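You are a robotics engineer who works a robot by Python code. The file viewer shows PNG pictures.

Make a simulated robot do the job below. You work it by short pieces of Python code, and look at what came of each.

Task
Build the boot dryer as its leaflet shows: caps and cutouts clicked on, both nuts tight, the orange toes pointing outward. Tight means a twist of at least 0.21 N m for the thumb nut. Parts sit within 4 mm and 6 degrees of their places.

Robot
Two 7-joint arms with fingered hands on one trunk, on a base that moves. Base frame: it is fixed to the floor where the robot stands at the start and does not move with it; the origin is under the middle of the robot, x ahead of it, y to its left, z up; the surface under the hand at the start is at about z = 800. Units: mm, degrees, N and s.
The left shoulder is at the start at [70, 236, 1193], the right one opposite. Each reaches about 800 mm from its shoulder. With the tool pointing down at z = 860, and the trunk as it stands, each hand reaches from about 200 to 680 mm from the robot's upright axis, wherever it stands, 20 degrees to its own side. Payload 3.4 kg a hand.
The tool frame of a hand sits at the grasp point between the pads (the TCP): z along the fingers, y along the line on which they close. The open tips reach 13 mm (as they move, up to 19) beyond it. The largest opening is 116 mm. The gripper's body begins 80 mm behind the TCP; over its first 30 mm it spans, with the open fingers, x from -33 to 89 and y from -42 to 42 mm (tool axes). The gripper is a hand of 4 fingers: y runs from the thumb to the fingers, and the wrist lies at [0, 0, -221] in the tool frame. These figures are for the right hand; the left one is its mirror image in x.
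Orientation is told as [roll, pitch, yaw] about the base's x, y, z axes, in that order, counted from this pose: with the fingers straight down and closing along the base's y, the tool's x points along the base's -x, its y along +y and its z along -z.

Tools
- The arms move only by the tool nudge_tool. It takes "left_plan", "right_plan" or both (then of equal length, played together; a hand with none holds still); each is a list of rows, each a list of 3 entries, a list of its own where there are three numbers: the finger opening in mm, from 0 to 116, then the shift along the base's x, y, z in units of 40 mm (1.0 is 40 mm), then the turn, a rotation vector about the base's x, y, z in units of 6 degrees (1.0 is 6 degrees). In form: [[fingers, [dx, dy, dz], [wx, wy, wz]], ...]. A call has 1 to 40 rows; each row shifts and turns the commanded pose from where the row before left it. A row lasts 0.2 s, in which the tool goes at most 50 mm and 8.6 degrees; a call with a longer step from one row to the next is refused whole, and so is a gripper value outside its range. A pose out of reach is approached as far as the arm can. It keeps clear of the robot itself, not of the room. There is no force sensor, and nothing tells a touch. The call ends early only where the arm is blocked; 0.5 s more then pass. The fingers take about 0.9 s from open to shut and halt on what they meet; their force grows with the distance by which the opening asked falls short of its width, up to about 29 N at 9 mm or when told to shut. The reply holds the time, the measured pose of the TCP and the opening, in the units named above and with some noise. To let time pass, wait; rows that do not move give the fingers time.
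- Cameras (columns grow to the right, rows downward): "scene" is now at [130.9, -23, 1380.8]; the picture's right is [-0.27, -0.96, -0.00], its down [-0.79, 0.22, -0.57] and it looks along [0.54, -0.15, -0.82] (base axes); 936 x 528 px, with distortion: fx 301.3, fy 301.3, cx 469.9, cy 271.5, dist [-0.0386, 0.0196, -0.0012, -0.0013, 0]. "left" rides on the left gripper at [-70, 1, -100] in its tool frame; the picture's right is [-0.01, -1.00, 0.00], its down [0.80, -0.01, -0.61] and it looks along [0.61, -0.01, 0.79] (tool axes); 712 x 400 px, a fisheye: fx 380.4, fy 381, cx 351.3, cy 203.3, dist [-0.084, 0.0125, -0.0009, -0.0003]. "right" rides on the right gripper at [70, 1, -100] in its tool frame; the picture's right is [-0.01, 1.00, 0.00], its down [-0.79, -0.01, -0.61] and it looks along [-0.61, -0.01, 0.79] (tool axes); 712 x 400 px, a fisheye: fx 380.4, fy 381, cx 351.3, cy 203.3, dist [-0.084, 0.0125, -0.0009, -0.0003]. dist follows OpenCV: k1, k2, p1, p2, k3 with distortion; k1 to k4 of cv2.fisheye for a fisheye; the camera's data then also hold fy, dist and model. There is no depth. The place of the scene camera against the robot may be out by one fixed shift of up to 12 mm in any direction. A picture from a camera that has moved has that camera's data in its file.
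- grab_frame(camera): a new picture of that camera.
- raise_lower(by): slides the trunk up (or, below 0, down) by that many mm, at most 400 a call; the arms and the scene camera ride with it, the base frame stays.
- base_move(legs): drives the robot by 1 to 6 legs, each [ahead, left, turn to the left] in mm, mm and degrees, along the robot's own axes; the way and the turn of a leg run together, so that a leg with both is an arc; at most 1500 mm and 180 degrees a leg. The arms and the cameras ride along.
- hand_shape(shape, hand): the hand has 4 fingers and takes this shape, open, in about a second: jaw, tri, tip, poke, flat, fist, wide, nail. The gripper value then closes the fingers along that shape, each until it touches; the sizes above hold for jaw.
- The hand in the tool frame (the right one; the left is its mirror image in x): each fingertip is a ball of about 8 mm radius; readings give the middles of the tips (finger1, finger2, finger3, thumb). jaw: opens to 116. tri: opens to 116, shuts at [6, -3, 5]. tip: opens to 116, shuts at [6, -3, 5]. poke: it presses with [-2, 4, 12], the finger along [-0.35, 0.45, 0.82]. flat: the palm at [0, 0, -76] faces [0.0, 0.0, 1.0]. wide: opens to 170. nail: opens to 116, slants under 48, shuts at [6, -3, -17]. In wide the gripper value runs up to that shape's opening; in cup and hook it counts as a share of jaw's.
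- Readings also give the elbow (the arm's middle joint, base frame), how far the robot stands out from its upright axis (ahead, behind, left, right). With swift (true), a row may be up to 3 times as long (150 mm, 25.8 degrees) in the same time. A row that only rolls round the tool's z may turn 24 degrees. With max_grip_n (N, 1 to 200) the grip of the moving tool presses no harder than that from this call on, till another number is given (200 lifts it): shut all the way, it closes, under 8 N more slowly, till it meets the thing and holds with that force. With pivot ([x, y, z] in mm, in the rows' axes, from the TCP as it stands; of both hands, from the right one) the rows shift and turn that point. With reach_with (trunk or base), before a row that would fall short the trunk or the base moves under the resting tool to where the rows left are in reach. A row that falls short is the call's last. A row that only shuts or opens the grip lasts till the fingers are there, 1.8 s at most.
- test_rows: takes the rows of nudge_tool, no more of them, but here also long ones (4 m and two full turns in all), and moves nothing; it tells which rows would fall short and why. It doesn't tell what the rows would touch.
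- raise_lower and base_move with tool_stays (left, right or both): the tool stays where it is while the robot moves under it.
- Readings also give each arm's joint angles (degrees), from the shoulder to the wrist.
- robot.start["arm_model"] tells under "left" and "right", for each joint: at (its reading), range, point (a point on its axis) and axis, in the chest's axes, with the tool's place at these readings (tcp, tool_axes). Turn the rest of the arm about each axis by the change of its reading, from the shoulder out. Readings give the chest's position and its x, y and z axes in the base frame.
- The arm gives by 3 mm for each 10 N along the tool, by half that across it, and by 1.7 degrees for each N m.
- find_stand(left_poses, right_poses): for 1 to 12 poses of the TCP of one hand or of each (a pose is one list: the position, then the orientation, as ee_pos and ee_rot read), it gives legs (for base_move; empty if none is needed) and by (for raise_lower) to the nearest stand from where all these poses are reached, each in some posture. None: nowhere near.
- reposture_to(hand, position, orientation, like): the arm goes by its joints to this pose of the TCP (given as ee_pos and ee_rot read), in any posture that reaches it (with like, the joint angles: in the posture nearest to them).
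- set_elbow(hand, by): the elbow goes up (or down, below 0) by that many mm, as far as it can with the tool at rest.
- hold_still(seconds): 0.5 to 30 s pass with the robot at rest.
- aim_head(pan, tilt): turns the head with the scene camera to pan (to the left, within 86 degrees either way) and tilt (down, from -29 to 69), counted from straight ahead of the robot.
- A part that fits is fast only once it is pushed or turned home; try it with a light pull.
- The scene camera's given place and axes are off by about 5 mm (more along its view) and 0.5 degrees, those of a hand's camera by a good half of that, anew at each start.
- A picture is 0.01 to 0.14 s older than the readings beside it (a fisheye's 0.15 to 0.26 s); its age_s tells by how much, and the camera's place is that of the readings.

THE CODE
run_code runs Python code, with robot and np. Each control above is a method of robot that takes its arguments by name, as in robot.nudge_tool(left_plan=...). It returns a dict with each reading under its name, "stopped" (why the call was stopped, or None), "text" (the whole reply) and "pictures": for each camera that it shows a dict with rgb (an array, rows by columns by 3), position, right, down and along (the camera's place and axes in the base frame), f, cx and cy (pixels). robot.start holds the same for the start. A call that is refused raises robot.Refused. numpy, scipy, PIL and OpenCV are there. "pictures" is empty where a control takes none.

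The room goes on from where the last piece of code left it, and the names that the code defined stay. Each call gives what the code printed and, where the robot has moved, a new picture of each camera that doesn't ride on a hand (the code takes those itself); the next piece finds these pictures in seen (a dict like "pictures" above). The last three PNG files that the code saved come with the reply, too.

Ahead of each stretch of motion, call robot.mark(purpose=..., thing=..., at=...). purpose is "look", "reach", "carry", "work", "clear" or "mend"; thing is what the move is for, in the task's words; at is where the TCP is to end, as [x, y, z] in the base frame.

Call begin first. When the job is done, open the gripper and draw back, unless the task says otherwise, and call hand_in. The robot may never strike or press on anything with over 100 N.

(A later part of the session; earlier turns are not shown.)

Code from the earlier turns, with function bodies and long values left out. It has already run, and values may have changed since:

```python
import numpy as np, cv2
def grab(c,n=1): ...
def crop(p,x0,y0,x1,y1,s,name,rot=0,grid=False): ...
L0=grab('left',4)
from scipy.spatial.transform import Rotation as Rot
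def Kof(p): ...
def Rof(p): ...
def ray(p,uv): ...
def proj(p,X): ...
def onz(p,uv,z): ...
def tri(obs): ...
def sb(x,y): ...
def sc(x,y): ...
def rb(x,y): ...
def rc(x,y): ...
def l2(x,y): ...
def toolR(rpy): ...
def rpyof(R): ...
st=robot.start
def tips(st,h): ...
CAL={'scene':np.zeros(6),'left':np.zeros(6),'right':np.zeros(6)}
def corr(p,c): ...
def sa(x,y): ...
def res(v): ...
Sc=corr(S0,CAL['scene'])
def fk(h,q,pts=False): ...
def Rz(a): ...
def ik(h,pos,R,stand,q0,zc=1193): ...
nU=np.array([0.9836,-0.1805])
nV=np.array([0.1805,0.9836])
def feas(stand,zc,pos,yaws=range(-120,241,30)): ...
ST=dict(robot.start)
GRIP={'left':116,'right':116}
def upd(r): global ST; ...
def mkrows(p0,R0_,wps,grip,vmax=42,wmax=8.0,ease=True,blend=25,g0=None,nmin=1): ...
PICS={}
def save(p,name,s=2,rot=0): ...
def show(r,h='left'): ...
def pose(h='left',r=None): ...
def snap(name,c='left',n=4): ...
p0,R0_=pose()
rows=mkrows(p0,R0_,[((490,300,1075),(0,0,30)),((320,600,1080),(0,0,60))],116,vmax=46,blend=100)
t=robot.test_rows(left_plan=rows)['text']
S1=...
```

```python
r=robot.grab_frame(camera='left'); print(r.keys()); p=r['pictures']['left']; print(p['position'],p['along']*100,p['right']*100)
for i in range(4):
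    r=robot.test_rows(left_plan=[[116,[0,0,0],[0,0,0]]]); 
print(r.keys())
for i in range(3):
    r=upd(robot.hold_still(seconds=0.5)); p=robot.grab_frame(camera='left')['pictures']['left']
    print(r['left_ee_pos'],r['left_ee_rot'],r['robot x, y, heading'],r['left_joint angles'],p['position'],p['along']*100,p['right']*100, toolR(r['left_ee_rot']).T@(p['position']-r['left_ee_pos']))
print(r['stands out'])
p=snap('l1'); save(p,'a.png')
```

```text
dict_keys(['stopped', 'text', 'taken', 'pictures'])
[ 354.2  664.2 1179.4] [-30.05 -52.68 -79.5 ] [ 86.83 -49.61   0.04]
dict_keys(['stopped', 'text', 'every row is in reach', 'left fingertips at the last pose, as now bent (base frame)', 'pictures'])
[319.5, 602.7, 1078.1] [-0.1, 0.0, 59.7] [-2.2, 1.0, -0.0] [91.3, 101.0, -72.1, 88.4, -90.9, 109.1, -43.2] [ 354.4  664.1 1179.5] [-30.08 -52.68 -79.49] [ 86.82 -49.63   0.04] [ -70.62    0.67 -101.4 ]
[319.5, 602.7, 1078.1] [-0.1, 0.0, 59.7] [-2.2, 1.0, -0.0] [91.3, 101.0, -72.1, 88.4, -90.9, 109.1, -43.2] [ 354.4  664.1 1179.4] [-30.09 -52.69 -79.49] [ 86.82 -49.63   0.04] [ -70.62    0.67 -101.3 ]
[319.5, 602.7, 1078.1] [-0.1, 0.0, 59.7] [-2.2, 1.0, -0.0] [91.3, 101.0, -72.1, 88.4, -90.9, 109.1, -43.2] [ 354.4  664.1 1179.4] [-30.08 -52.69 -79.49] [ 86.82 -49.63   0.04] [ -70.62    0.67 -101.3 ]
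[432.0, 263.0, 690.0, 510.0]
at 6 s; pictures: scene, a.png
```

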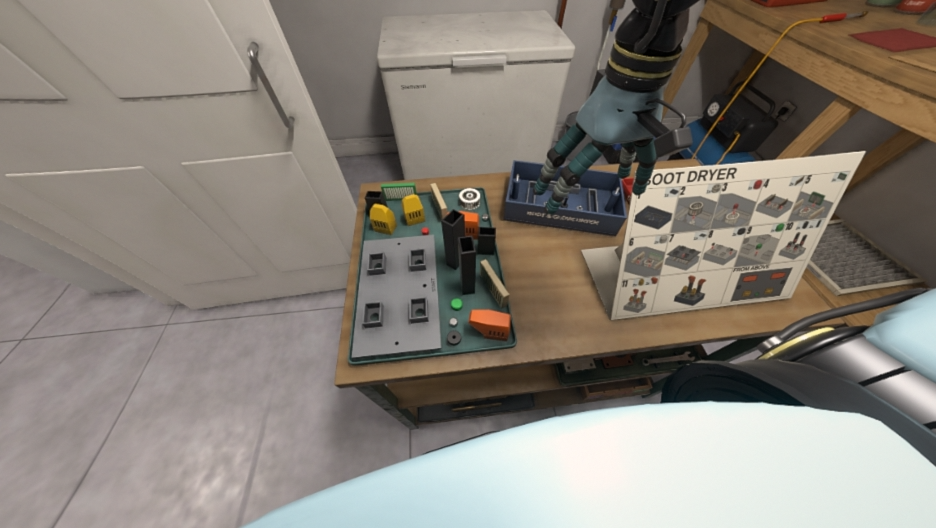

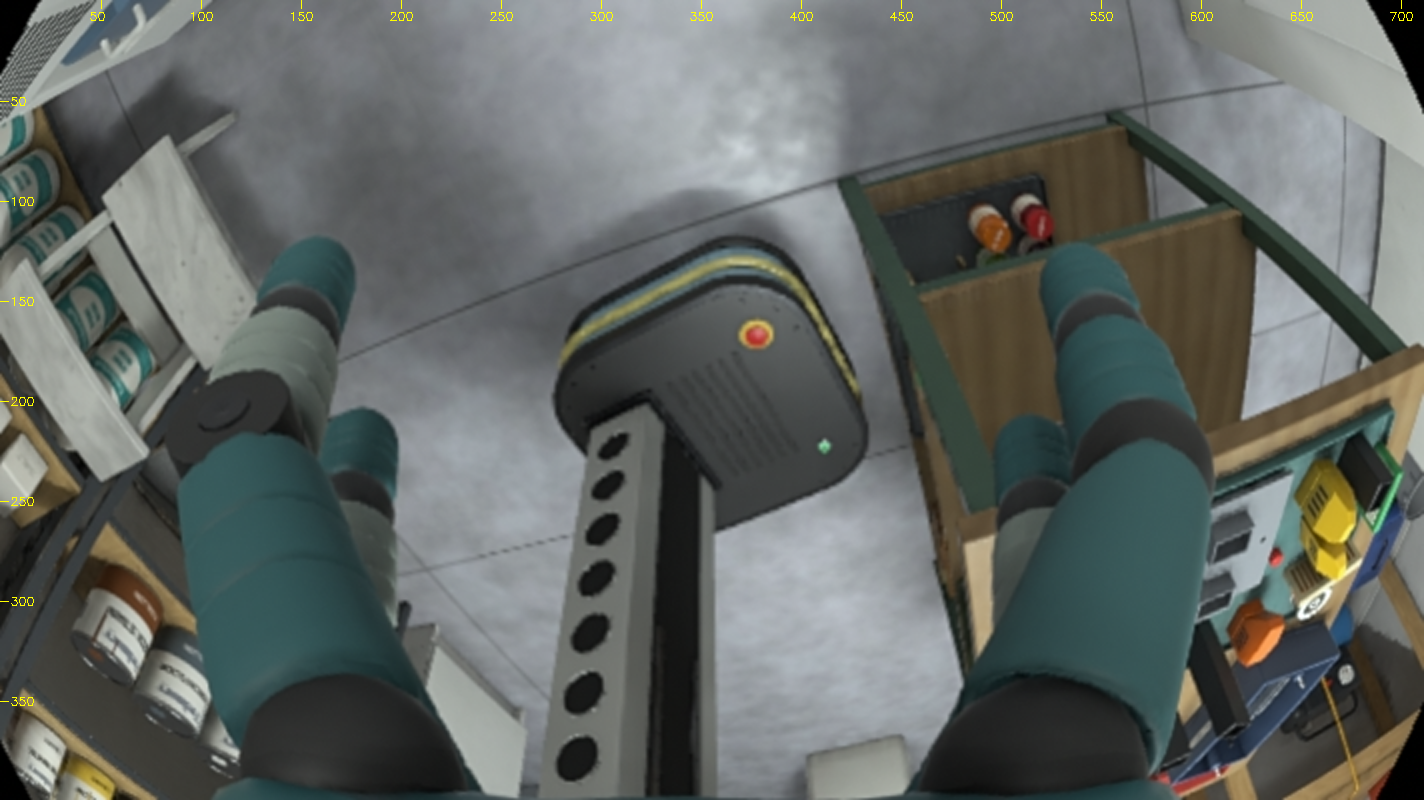

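```python
p=PICS['l1']
for z in (165,):
  for uv in [(556,400),(575,362),(650,318),(730,283),(770,290),(805,330),(850,400),(868,440),(850,475),(720,528)]: 
    X=onz(p,l2(*uv),z); print(z,uv,X)
for uv in [(585,305),(650,268),(730,237),(790,260)]: print('low',onz(p,l2(*uv),30))
for uv in [(838,180),(1108,115)]: X=onz(p,l2(*uv),0); print('leg',X,X[:2]@nU,X[:2]@nV)
for uv in [(235,118),(445,640)]: print('stool',onz(p,l2(*uv),0))
for z in (230,450): print(onz(p,l2(165,137),z),onz(p,l2(250,285),z),onz(p,l2(440,628),z),onz(p,l2(525,712),z))
crop(p,420,40,712,400,4,'a.png',grid=20)
Sc1=corr(S1,CAL['scene'])
def sb7(x,y): return (330+x/7-.5,160+y/7-.5)
for n,uv,z in [('red',(665,493),815),('filterL',(357,178),855),('filterR',(595,170),855),('short2',(305,243),867),('y1',(355,320),880),('y2',(570,252),880),('h2a',(722,170),856),('h2b',(800,338),856),('h1a',(1072,705),856),('h1b',(1235,945),856),('t2',(862,405),955),('t1',(958,595),955),('s1',(1100,498),867),('lid',(238,567),822),('lid',(727,523),822),('lid',(778,1313),822),('lid',(150,1380),822)]:
    X=onz(Sc1,sb7(*uv),z); print(n,X,round(X[:2]@nU),round(X[:2]@nV))
```

```text
165 (556, 400) [-237.99  128.39  165.  ]
165 (575, 362) [-164.51  175.05  165.  ]
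165 (650, 318) [-14.82 183.3  165.  ]
165 (730, 283) [122.34 175.59 165.  ]
165 (770, 290) [169.63 135.24 165.  ]
165 (805, 330) [185.45  44.43 165.  ]
165 (850, 400) [ 193.76 -118.59  165.  ]
165 (868, 440) [ 187.86 -216.96  165.  ]
165 (850, 475) [ 127.05 -278.33  165.  ]
165 (720, 528) [-146.73 -279.2   165.  ]
low [-148.66  200.06   30.  ]
low [-11.85 203.47  30.  ]
low [133.46 186.98  30.  ]
low [201.48 100.13  30.  ]
leg [336.86 181.83   0.  ] 298.51101835181186 239.65000733926803
leg [851.94  90.17   0.  ] 821.695127922045 242.4634741286121
stool [-509.42  893.6     0.  ]
stool [-1154.59  -479.74     0.  ]
[-480.12  928.46  230.  ] [-525.83  623.    230.  ] [-835.67 -215.37  230.  ] [-902.79 -601.    230.  ]
[-286.74  867.2   450.  ] [-321.86  632.53  450.  ] [-559.9   -11.58  450.  ] [-611.47 -307.84  450.  ]
red [642.1  -46.85 815.  ] 640 70
filterL [795.22  35.2  855.  ] 776 178
filterR [773.16 -51.91 855.  ] 770 88
short2 [749.81  56.3  867.  ] 727 191
y1 [689.88  42.2  880.  ] 671 166
y2 [701.87 -33.93 880.  ] 696 93
h2a [757.88 -97.74 856.  ] 763 41
h2b [ 662.16 -104.79  856.  ] 670 16
h1a [ 482.05 -147.49  856.  ] 501 -58
h1b [ 387.51 -166.2   856.  ] 411 -94
t2 [529.07 -98.19 955.  ] 538 -1
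t1 [ 455.9  -104.96  955.  ] 467 -21
s1 [ 551.2  -178.91  867.  ] 574 -76
lid [645.   102.63 822.  ] 616 217
lid [615.54 -64.48 822.  ] 617 48
lid [331.42 -15.54 822.  ] 329 45
lid [360.94 152.54 822.  ] 327 215
at 6 s; pictures: a.png
```

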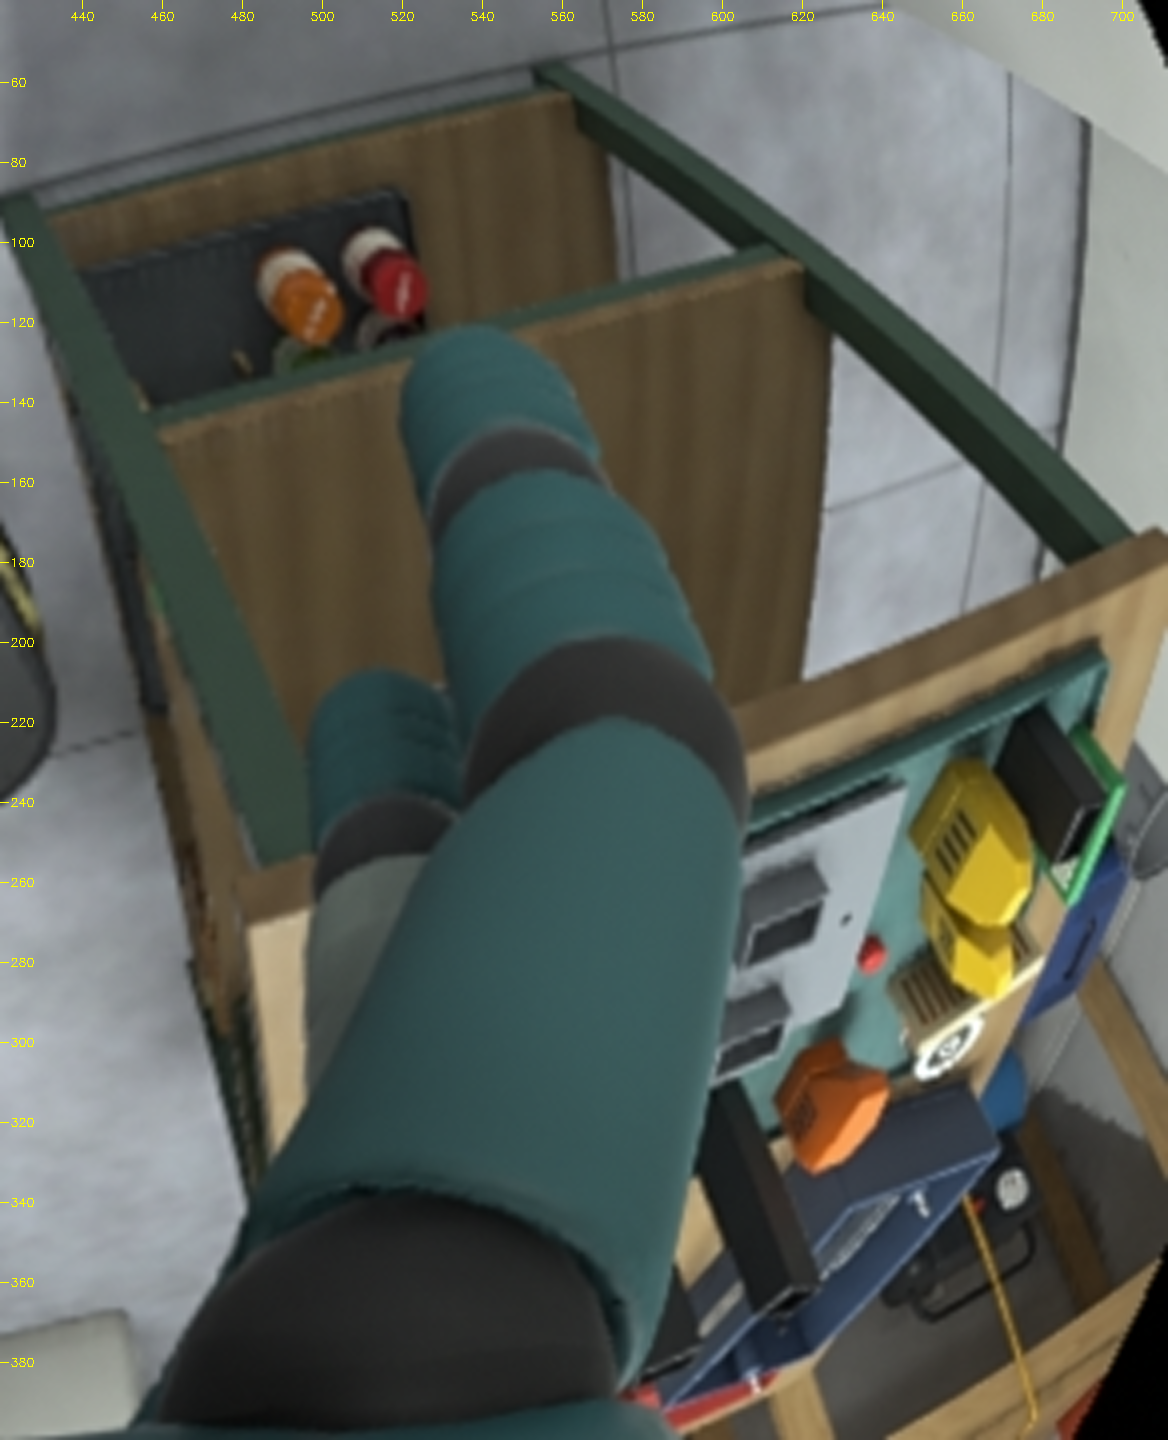

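```python
robot.mark(purpose='reach',thing='fan wheel',at=[676,-95,1078])
r=upd(robot.base_move(legs=[[0,0,-70]])); show(r); print(r['robot x, y, heading'],r['stands out'])
robot.mark(purpose='look',thing='base of the boot dryer',at=r['left_ee_pos'])
r=upd(robot.aim_head(pan=42,tilt=48)); show(r)
p=snap('l2'); save(p,'a.png'); print(toolR(r['left_ee_rot']).T@(p['position']-r['left_ee_pos']))
S2=snap('S2','scene',6); save(S2,'b.png')
```

```text
t 9.4 stop None |pos [676.3, -82.2, 1077.5] rot [0.1, 0.1, -9.4] w 115.8 
  q [91.3, 101.0, -72.1, 88.4, -90.9, 109.1, -43.2] elb [491.1, 139.1, 1199.8] chest [2.3, -0.8, 1192.9]
[-0.9, 0.1, -69.2] [432.0, 263.0, 690.0, 510.0]
t 11.1 stop None |pos [677.4, -82.7, 1078.3] rot [0.0, 0.1, -9.4] w 115.8 
  q [91.3, 101.0, -72.1, 88.4, -90.9, 109.1, -43.2] elb [491.7, 142.7, 1200.8] chest [2.6, -0.6, 1192.9]
[ -68.26    0.48 -100.82]
at 11 s; pictures: scene, a.png, b.png
```

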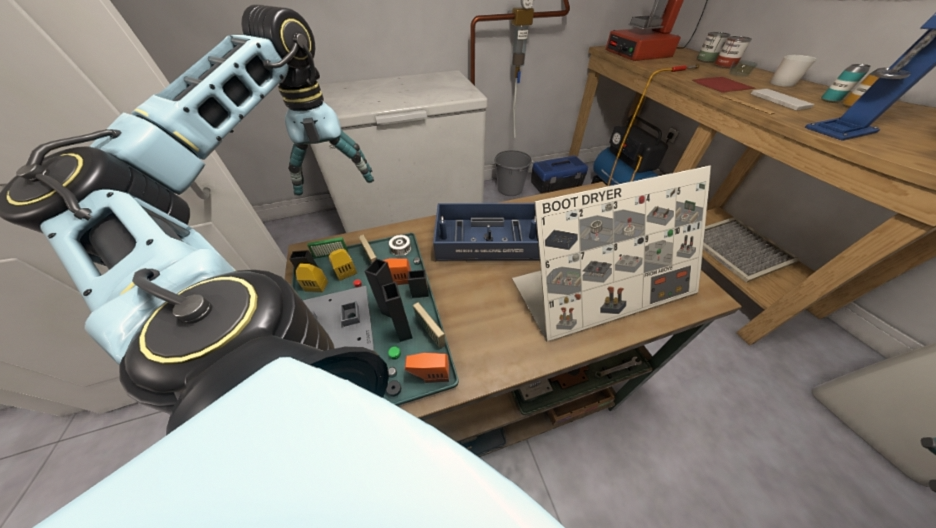

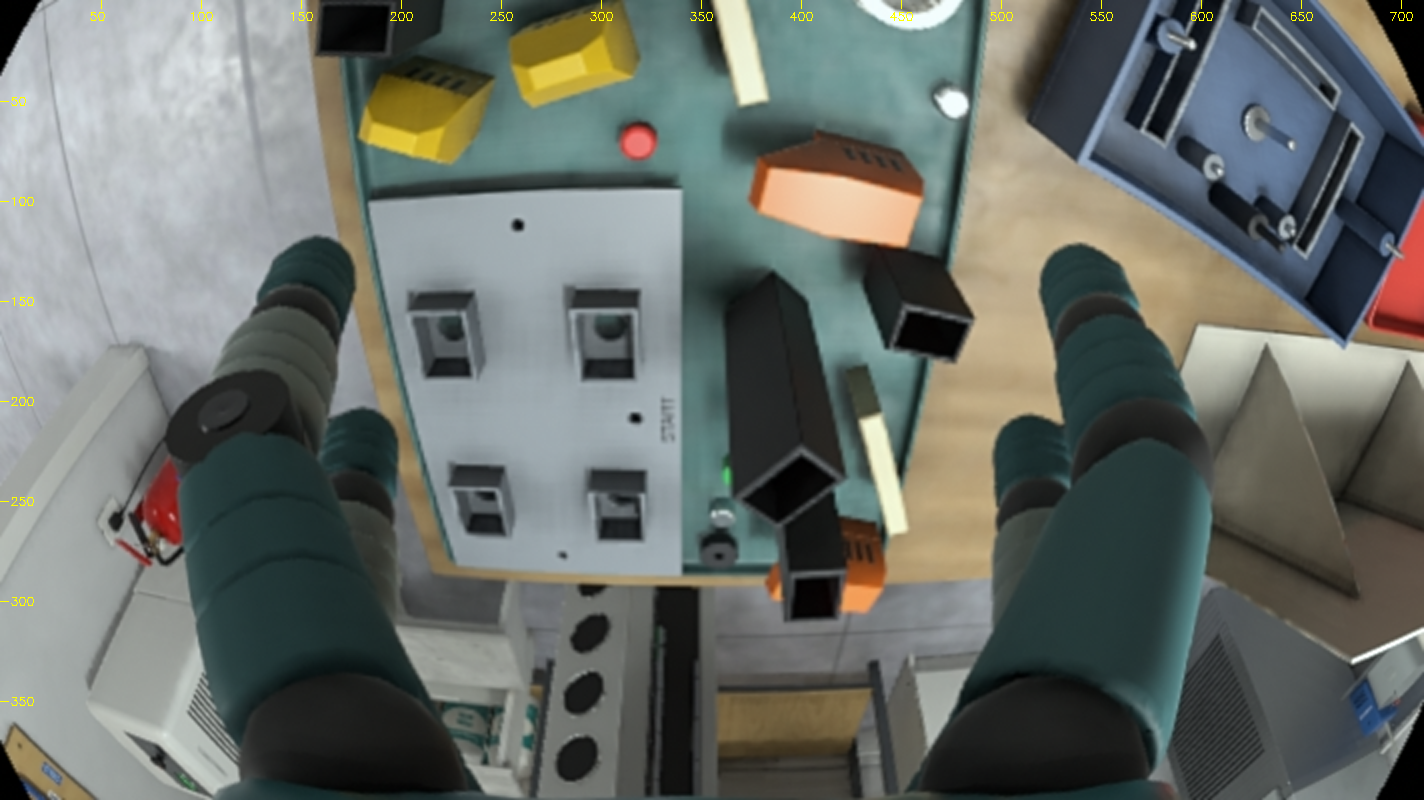

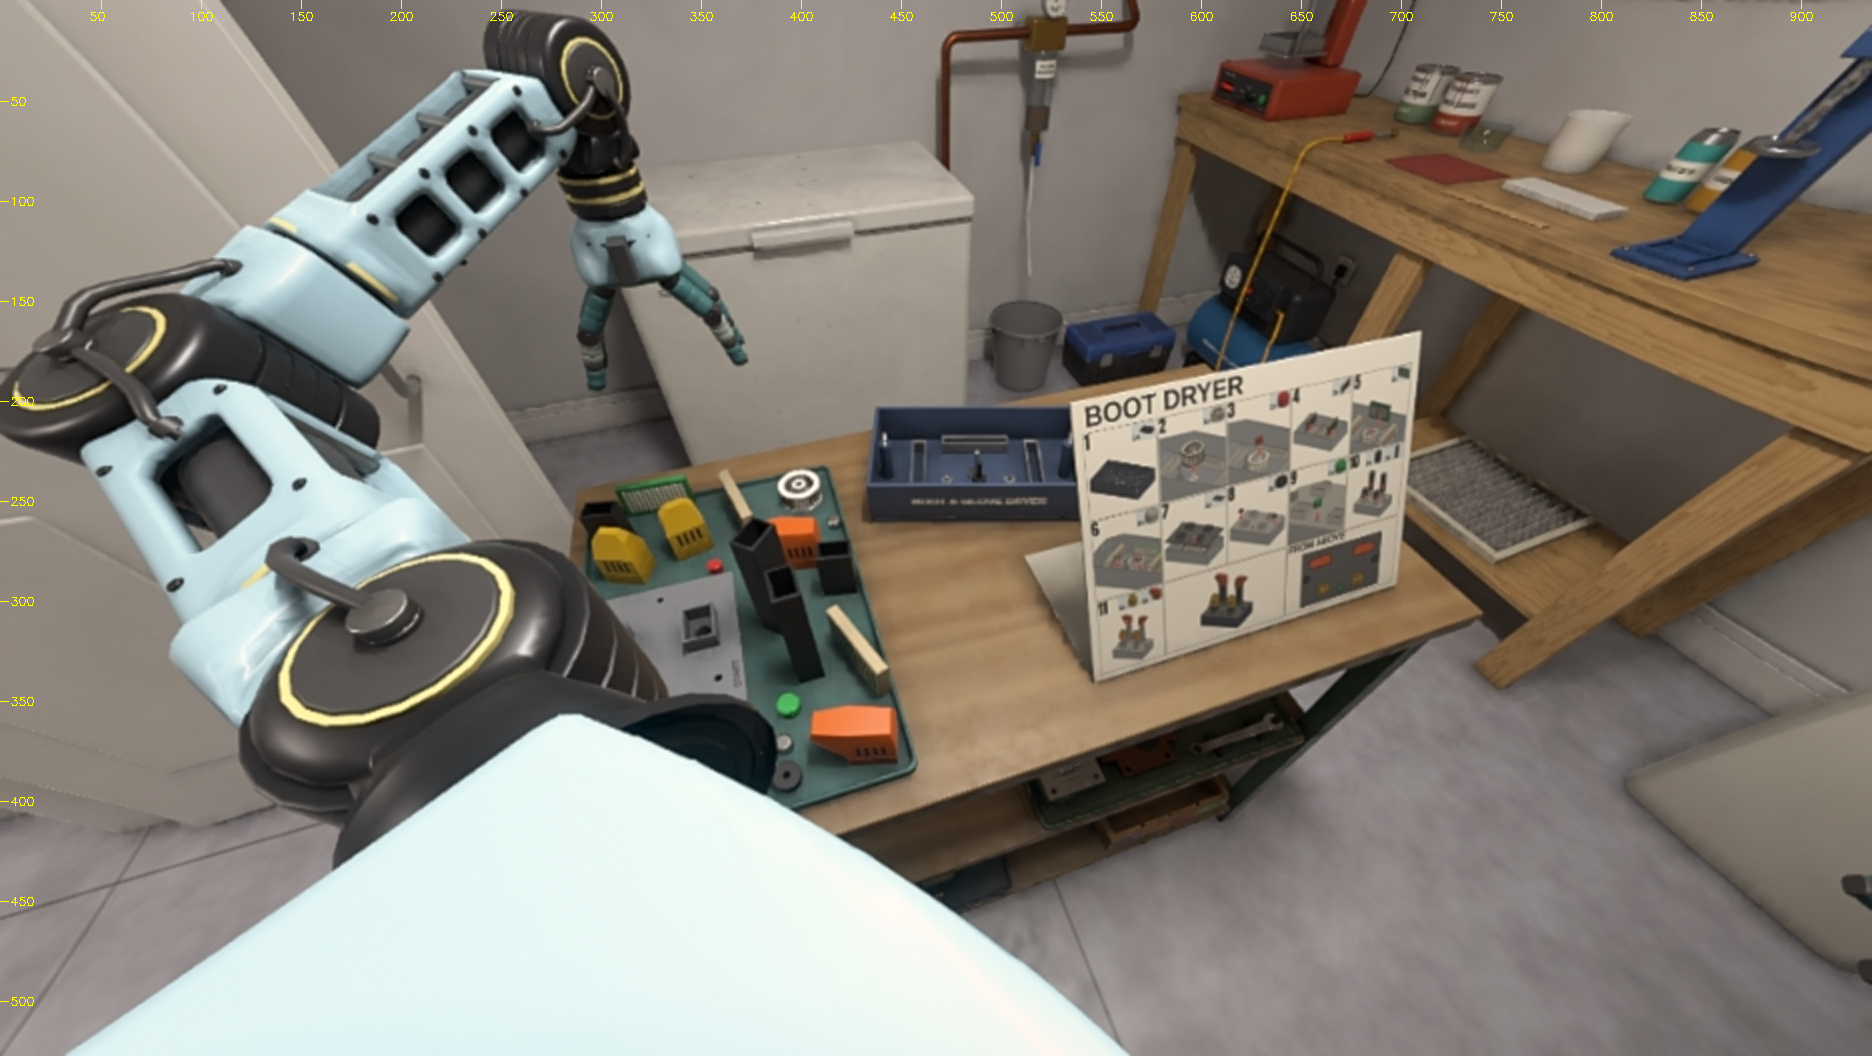

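```python
crop(PICS['l2'],505,0,712,190,8,'a.png',grid=20)
crop(S2,525,160,720,345,8,'b.png')
crop(S2,280,190,545,410,6,'c.png',grid=20)
```

```text
at 11 s; pictures: a.png, b.png, c.png
```

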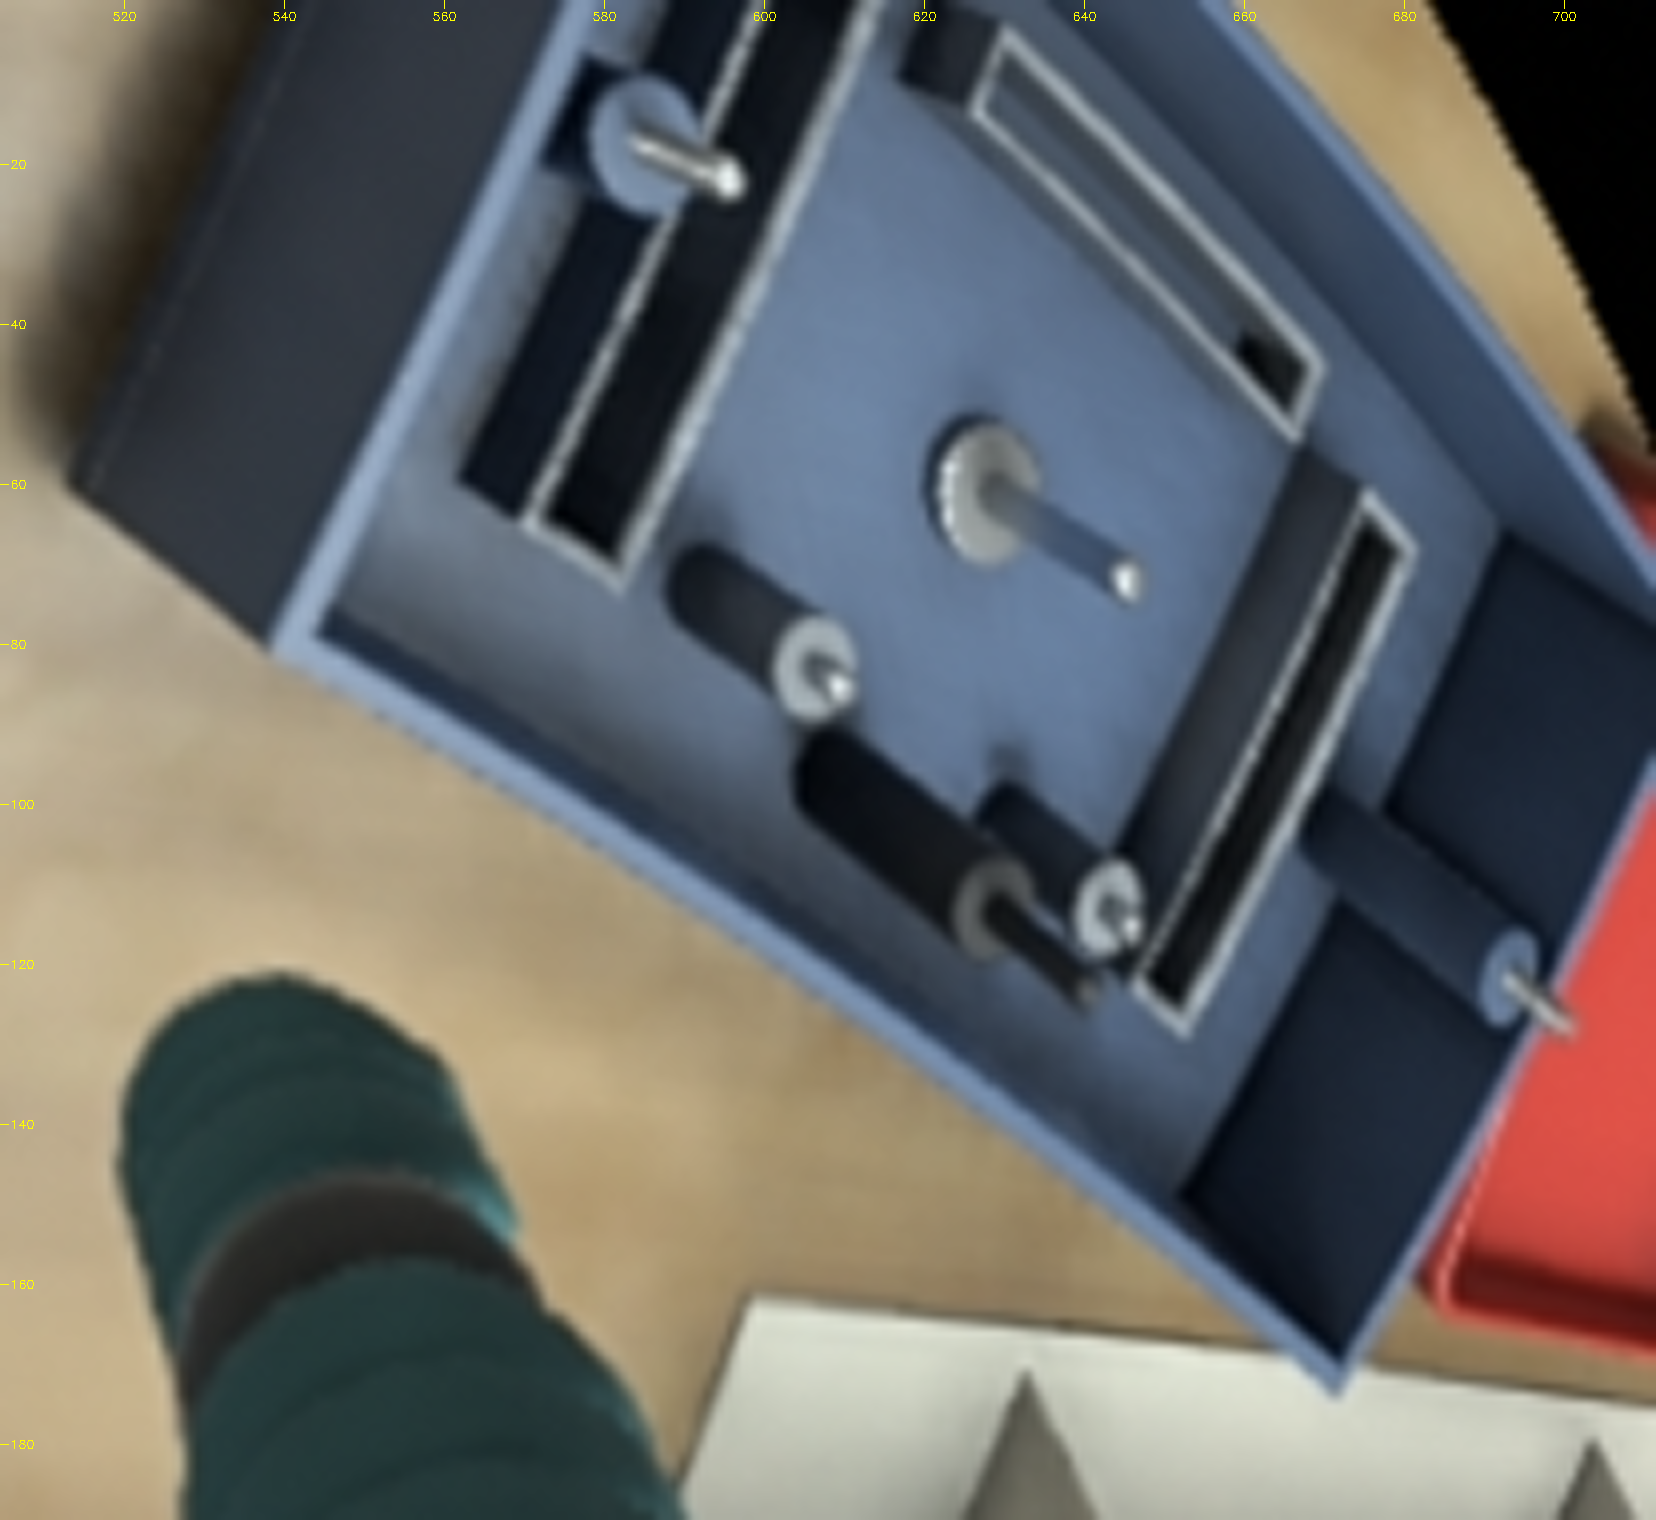

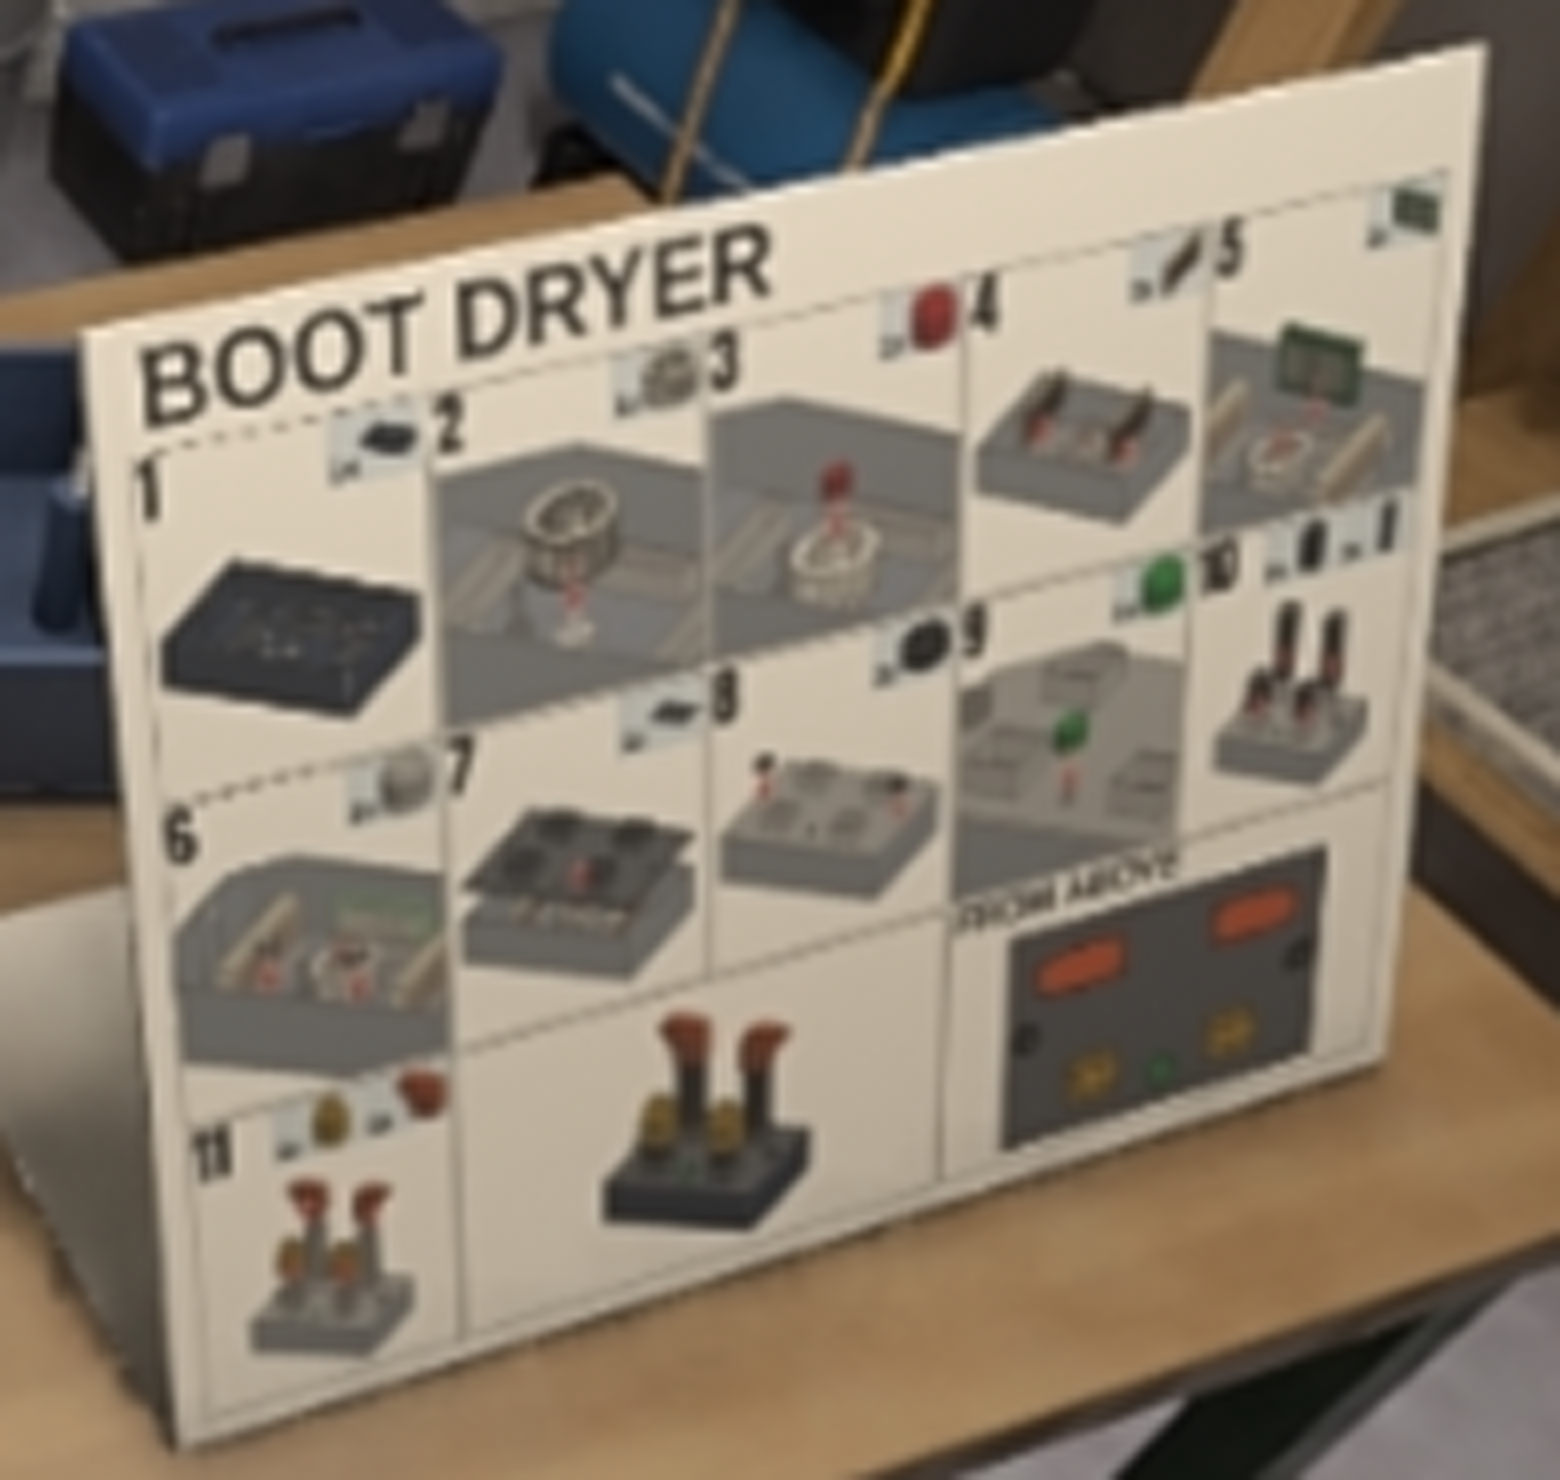

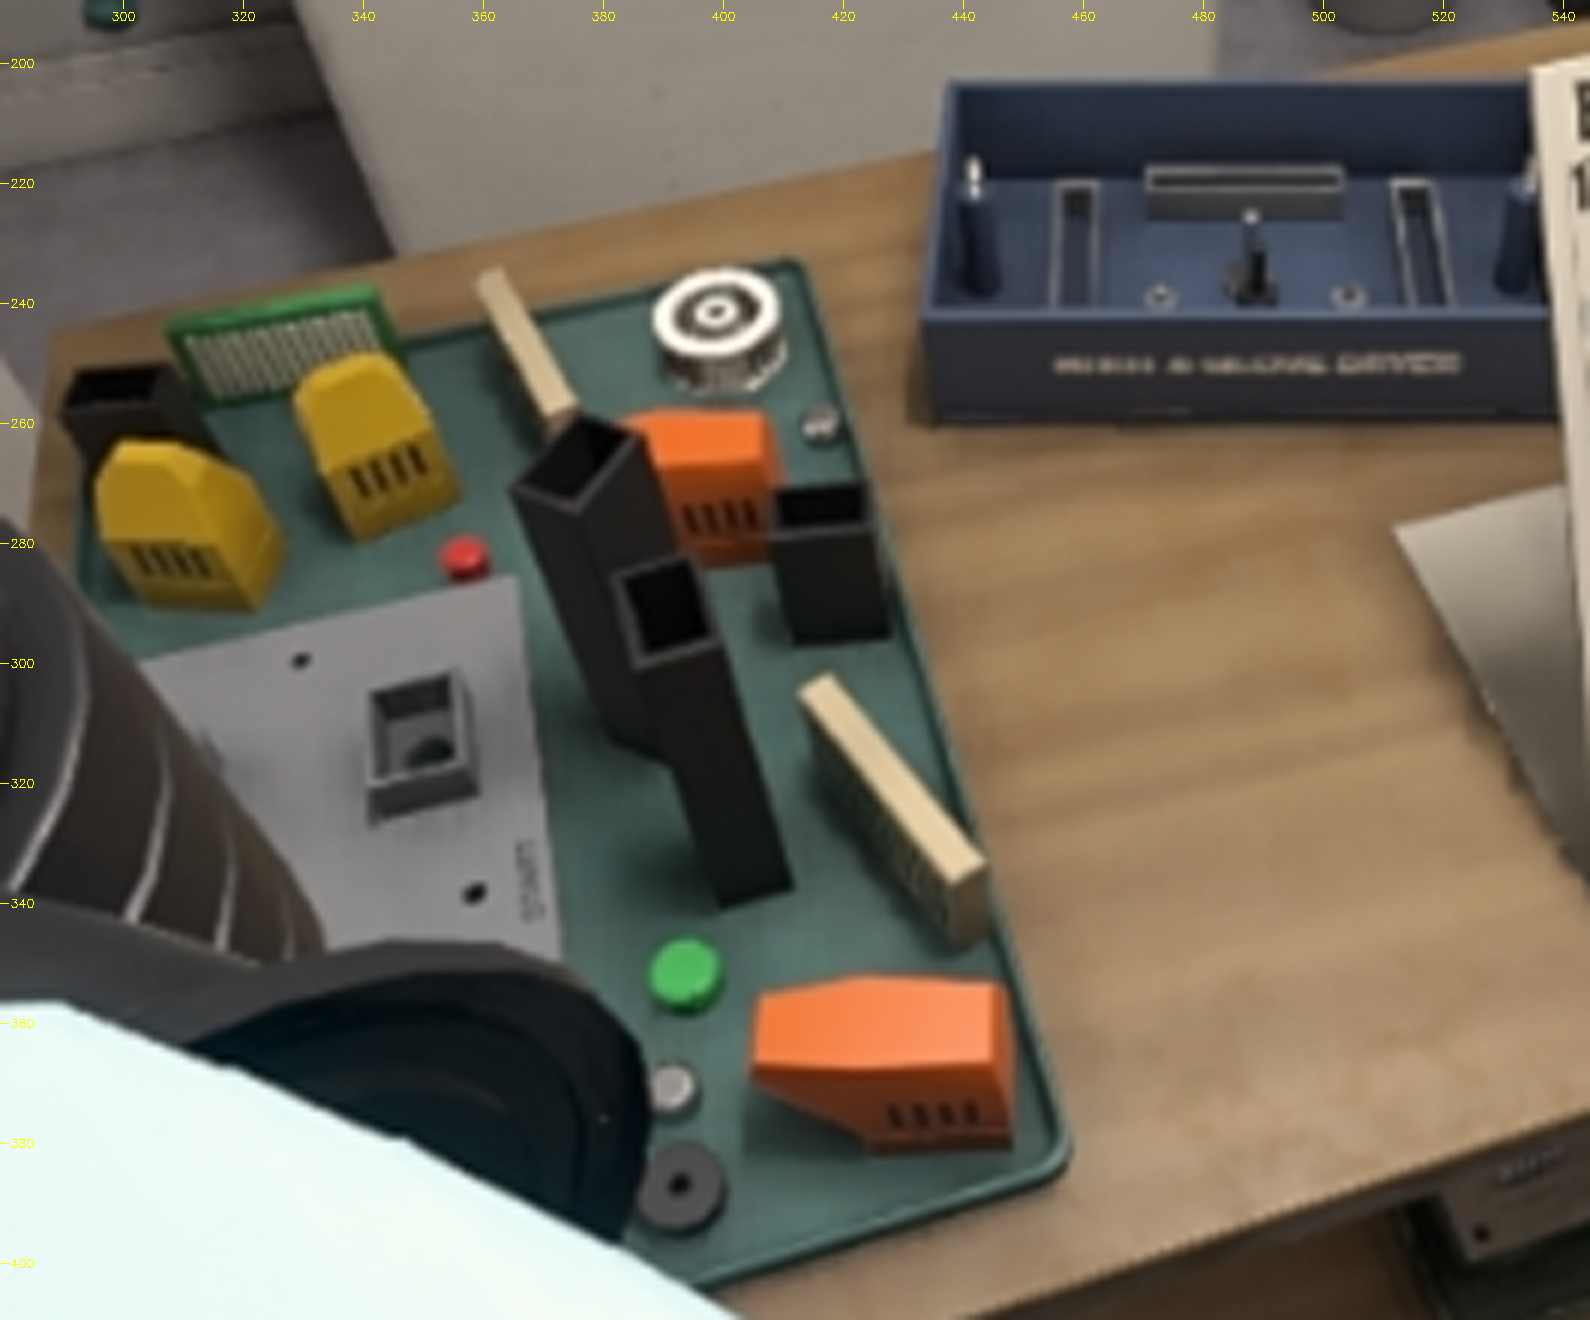

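```python
CMD={}
def move(wps,grip=None,test=True,**kw):
    ex={k:kw.pop(k) for k in ('max_grip_n','swift','reach_with') if k in kw}
    if grip is not None: GRIP['left']=grip
    p0,R0_=cur()
    rows=mkrows(p0,R0_,wps,GRIP['left'],**kw)
    if test:
        t=robot.test_rows(left_plan=rows)['text']
        if 'fall short' in t: print('NOT MOVED',len(rows),t); return None
    for i in range(0,len(rows),40):
        r=upd(robot.nudge_tool(left_plan=rows[i:i+40],**ex))
    log(); show(r); p1,R1=cur()
    print('  rows',len(rows),'cam-based tcp',p1,rpyof(R1),'err',p1-np.array(wps[-1][0]))
    return r
HE=[]
CAMt=np.array([-70,1,-100.]); CAMR=None
def log():
    p=robot.grab_frame(camera='left')['pictures']['left']; e,R=pose()
    HE.append((R.T@(p['position']-e),R.T@Rof(p)))
def tcp_of(p):
    t=np.mean([h[0] for h in HE],0); Rc=Rot.from_matrix([h[1] for h in HE]).mean().as_matrix()
    R=Rof(p)@Rc.T
    return np.array(p['position'])-R@t,R
def cur(): return tcp_of(robot.grab_frame(camera='left')['pictures']['left'])
HE.append((toolR(st['left_ee_rot']).T@(L0['position']-st['left_ee_pos']),toolR(st['left_ee_rot']).T@Rof(L0)))
HE.append((np.array([-70.62,.67,-101.3]),toolR([-0.1,0,59.7]).T@Rof(PICS['l1'])))
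log(); print([h[0] for h in HE]); print(cur())
robot.mark(purpose='reach',thing='fan wheel',at=[718,-186,830])
move([((735,-180,965),(0,0,-12))],grip=100)
p=snap('l3'); save(p,'a.png'); print([h[0] for h in HE])
```

```text
[array([ -69.9 ,    2.85, -101.3 ]), array([ -70.62,    0.67, -101.3 ]), array([ -68.26,    0.48, -100.82])]
(array([ 675.97,  -83.39, 1077.96]), array([[-0.99,  0.16, -0.  ],
       [ 0.16,  0.99,  0.  ],
       [ 0.  , -0.  , -1.  ]]))
t 12.8 stop None |pos [735.2, -178.7, 965.0] rot [0.0, 0.0, -11.9] w 99.5 
  q [80.9, 79.4, -79.5, 61.3, -92.2, 90.3, -51.1] elb [519.9, 39.7, 1188.7] chest [2.7, -0.9, 1192.9]
  rows 5 cam-based tcp [ 735.11 -176.98  964.5 ] [  0.01  -0.02 -11.92] err [ 0.11  3.02 -0.5 ]
[array([ -69.9 ,    2.85, -101.3 ]), array([ -70.62,    0.67, -101.3 ]), array([ -68.26,    0.48, -100.82]), array([ -68.96,    3.5 , -100.5 ])]
at 13 s; pictures: scene, a.png
```

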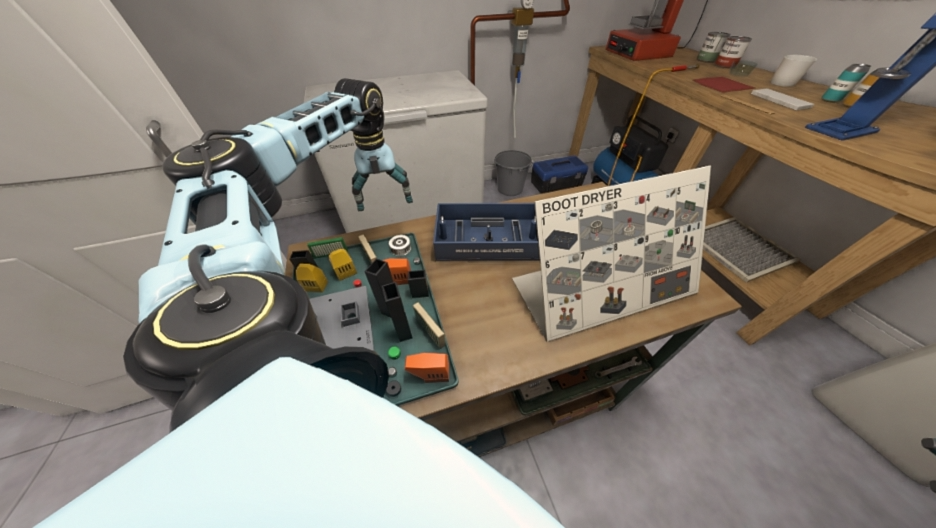

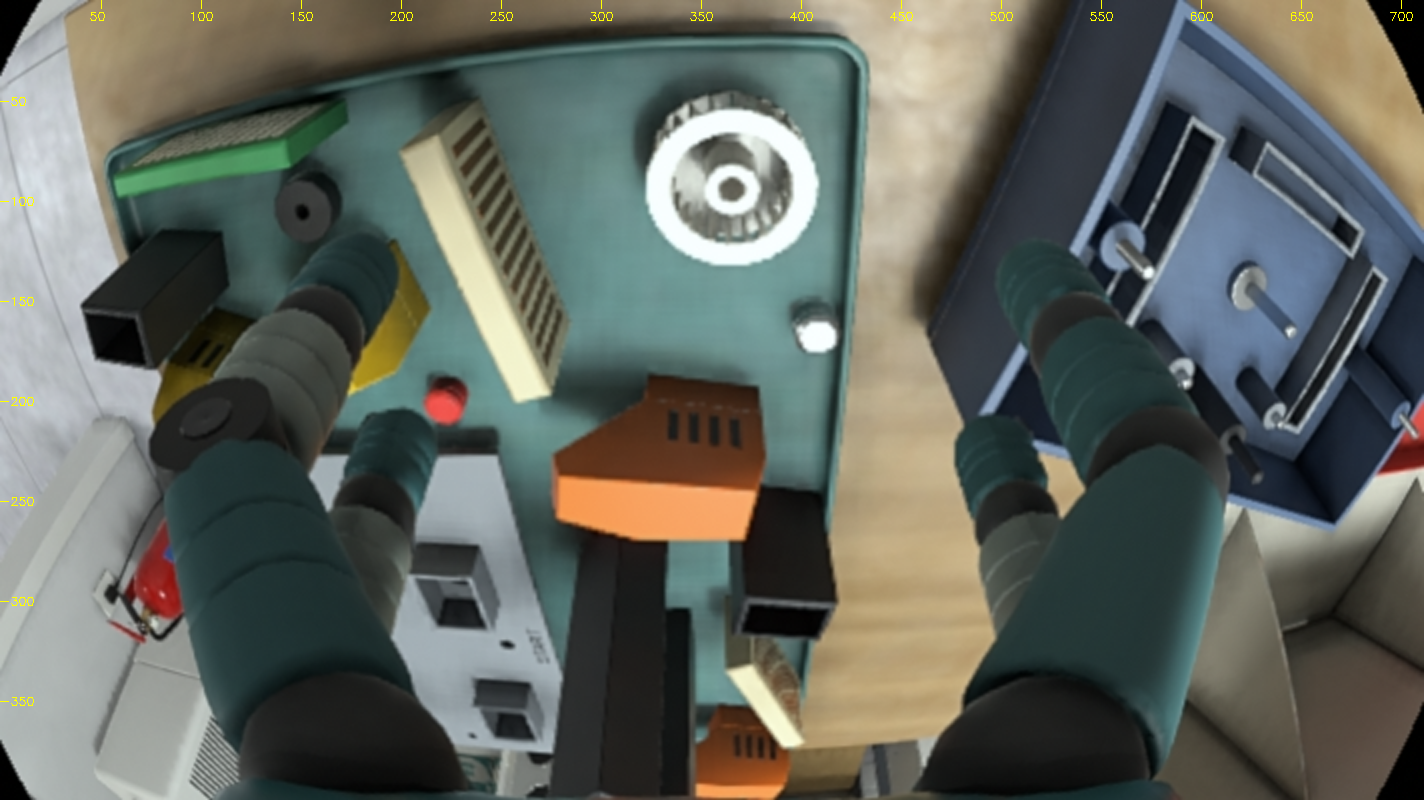

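```python
crop(PICS['l3'],505,0,712,270,6,'a.png')
crop(PICS['l3'],30,0,440,330,4,'b.png')
crop(PICS['l2'],150,0,500,320,5,'c.png')
```

```text
at 13 s; pictures: a.png, b.png, c.png
```

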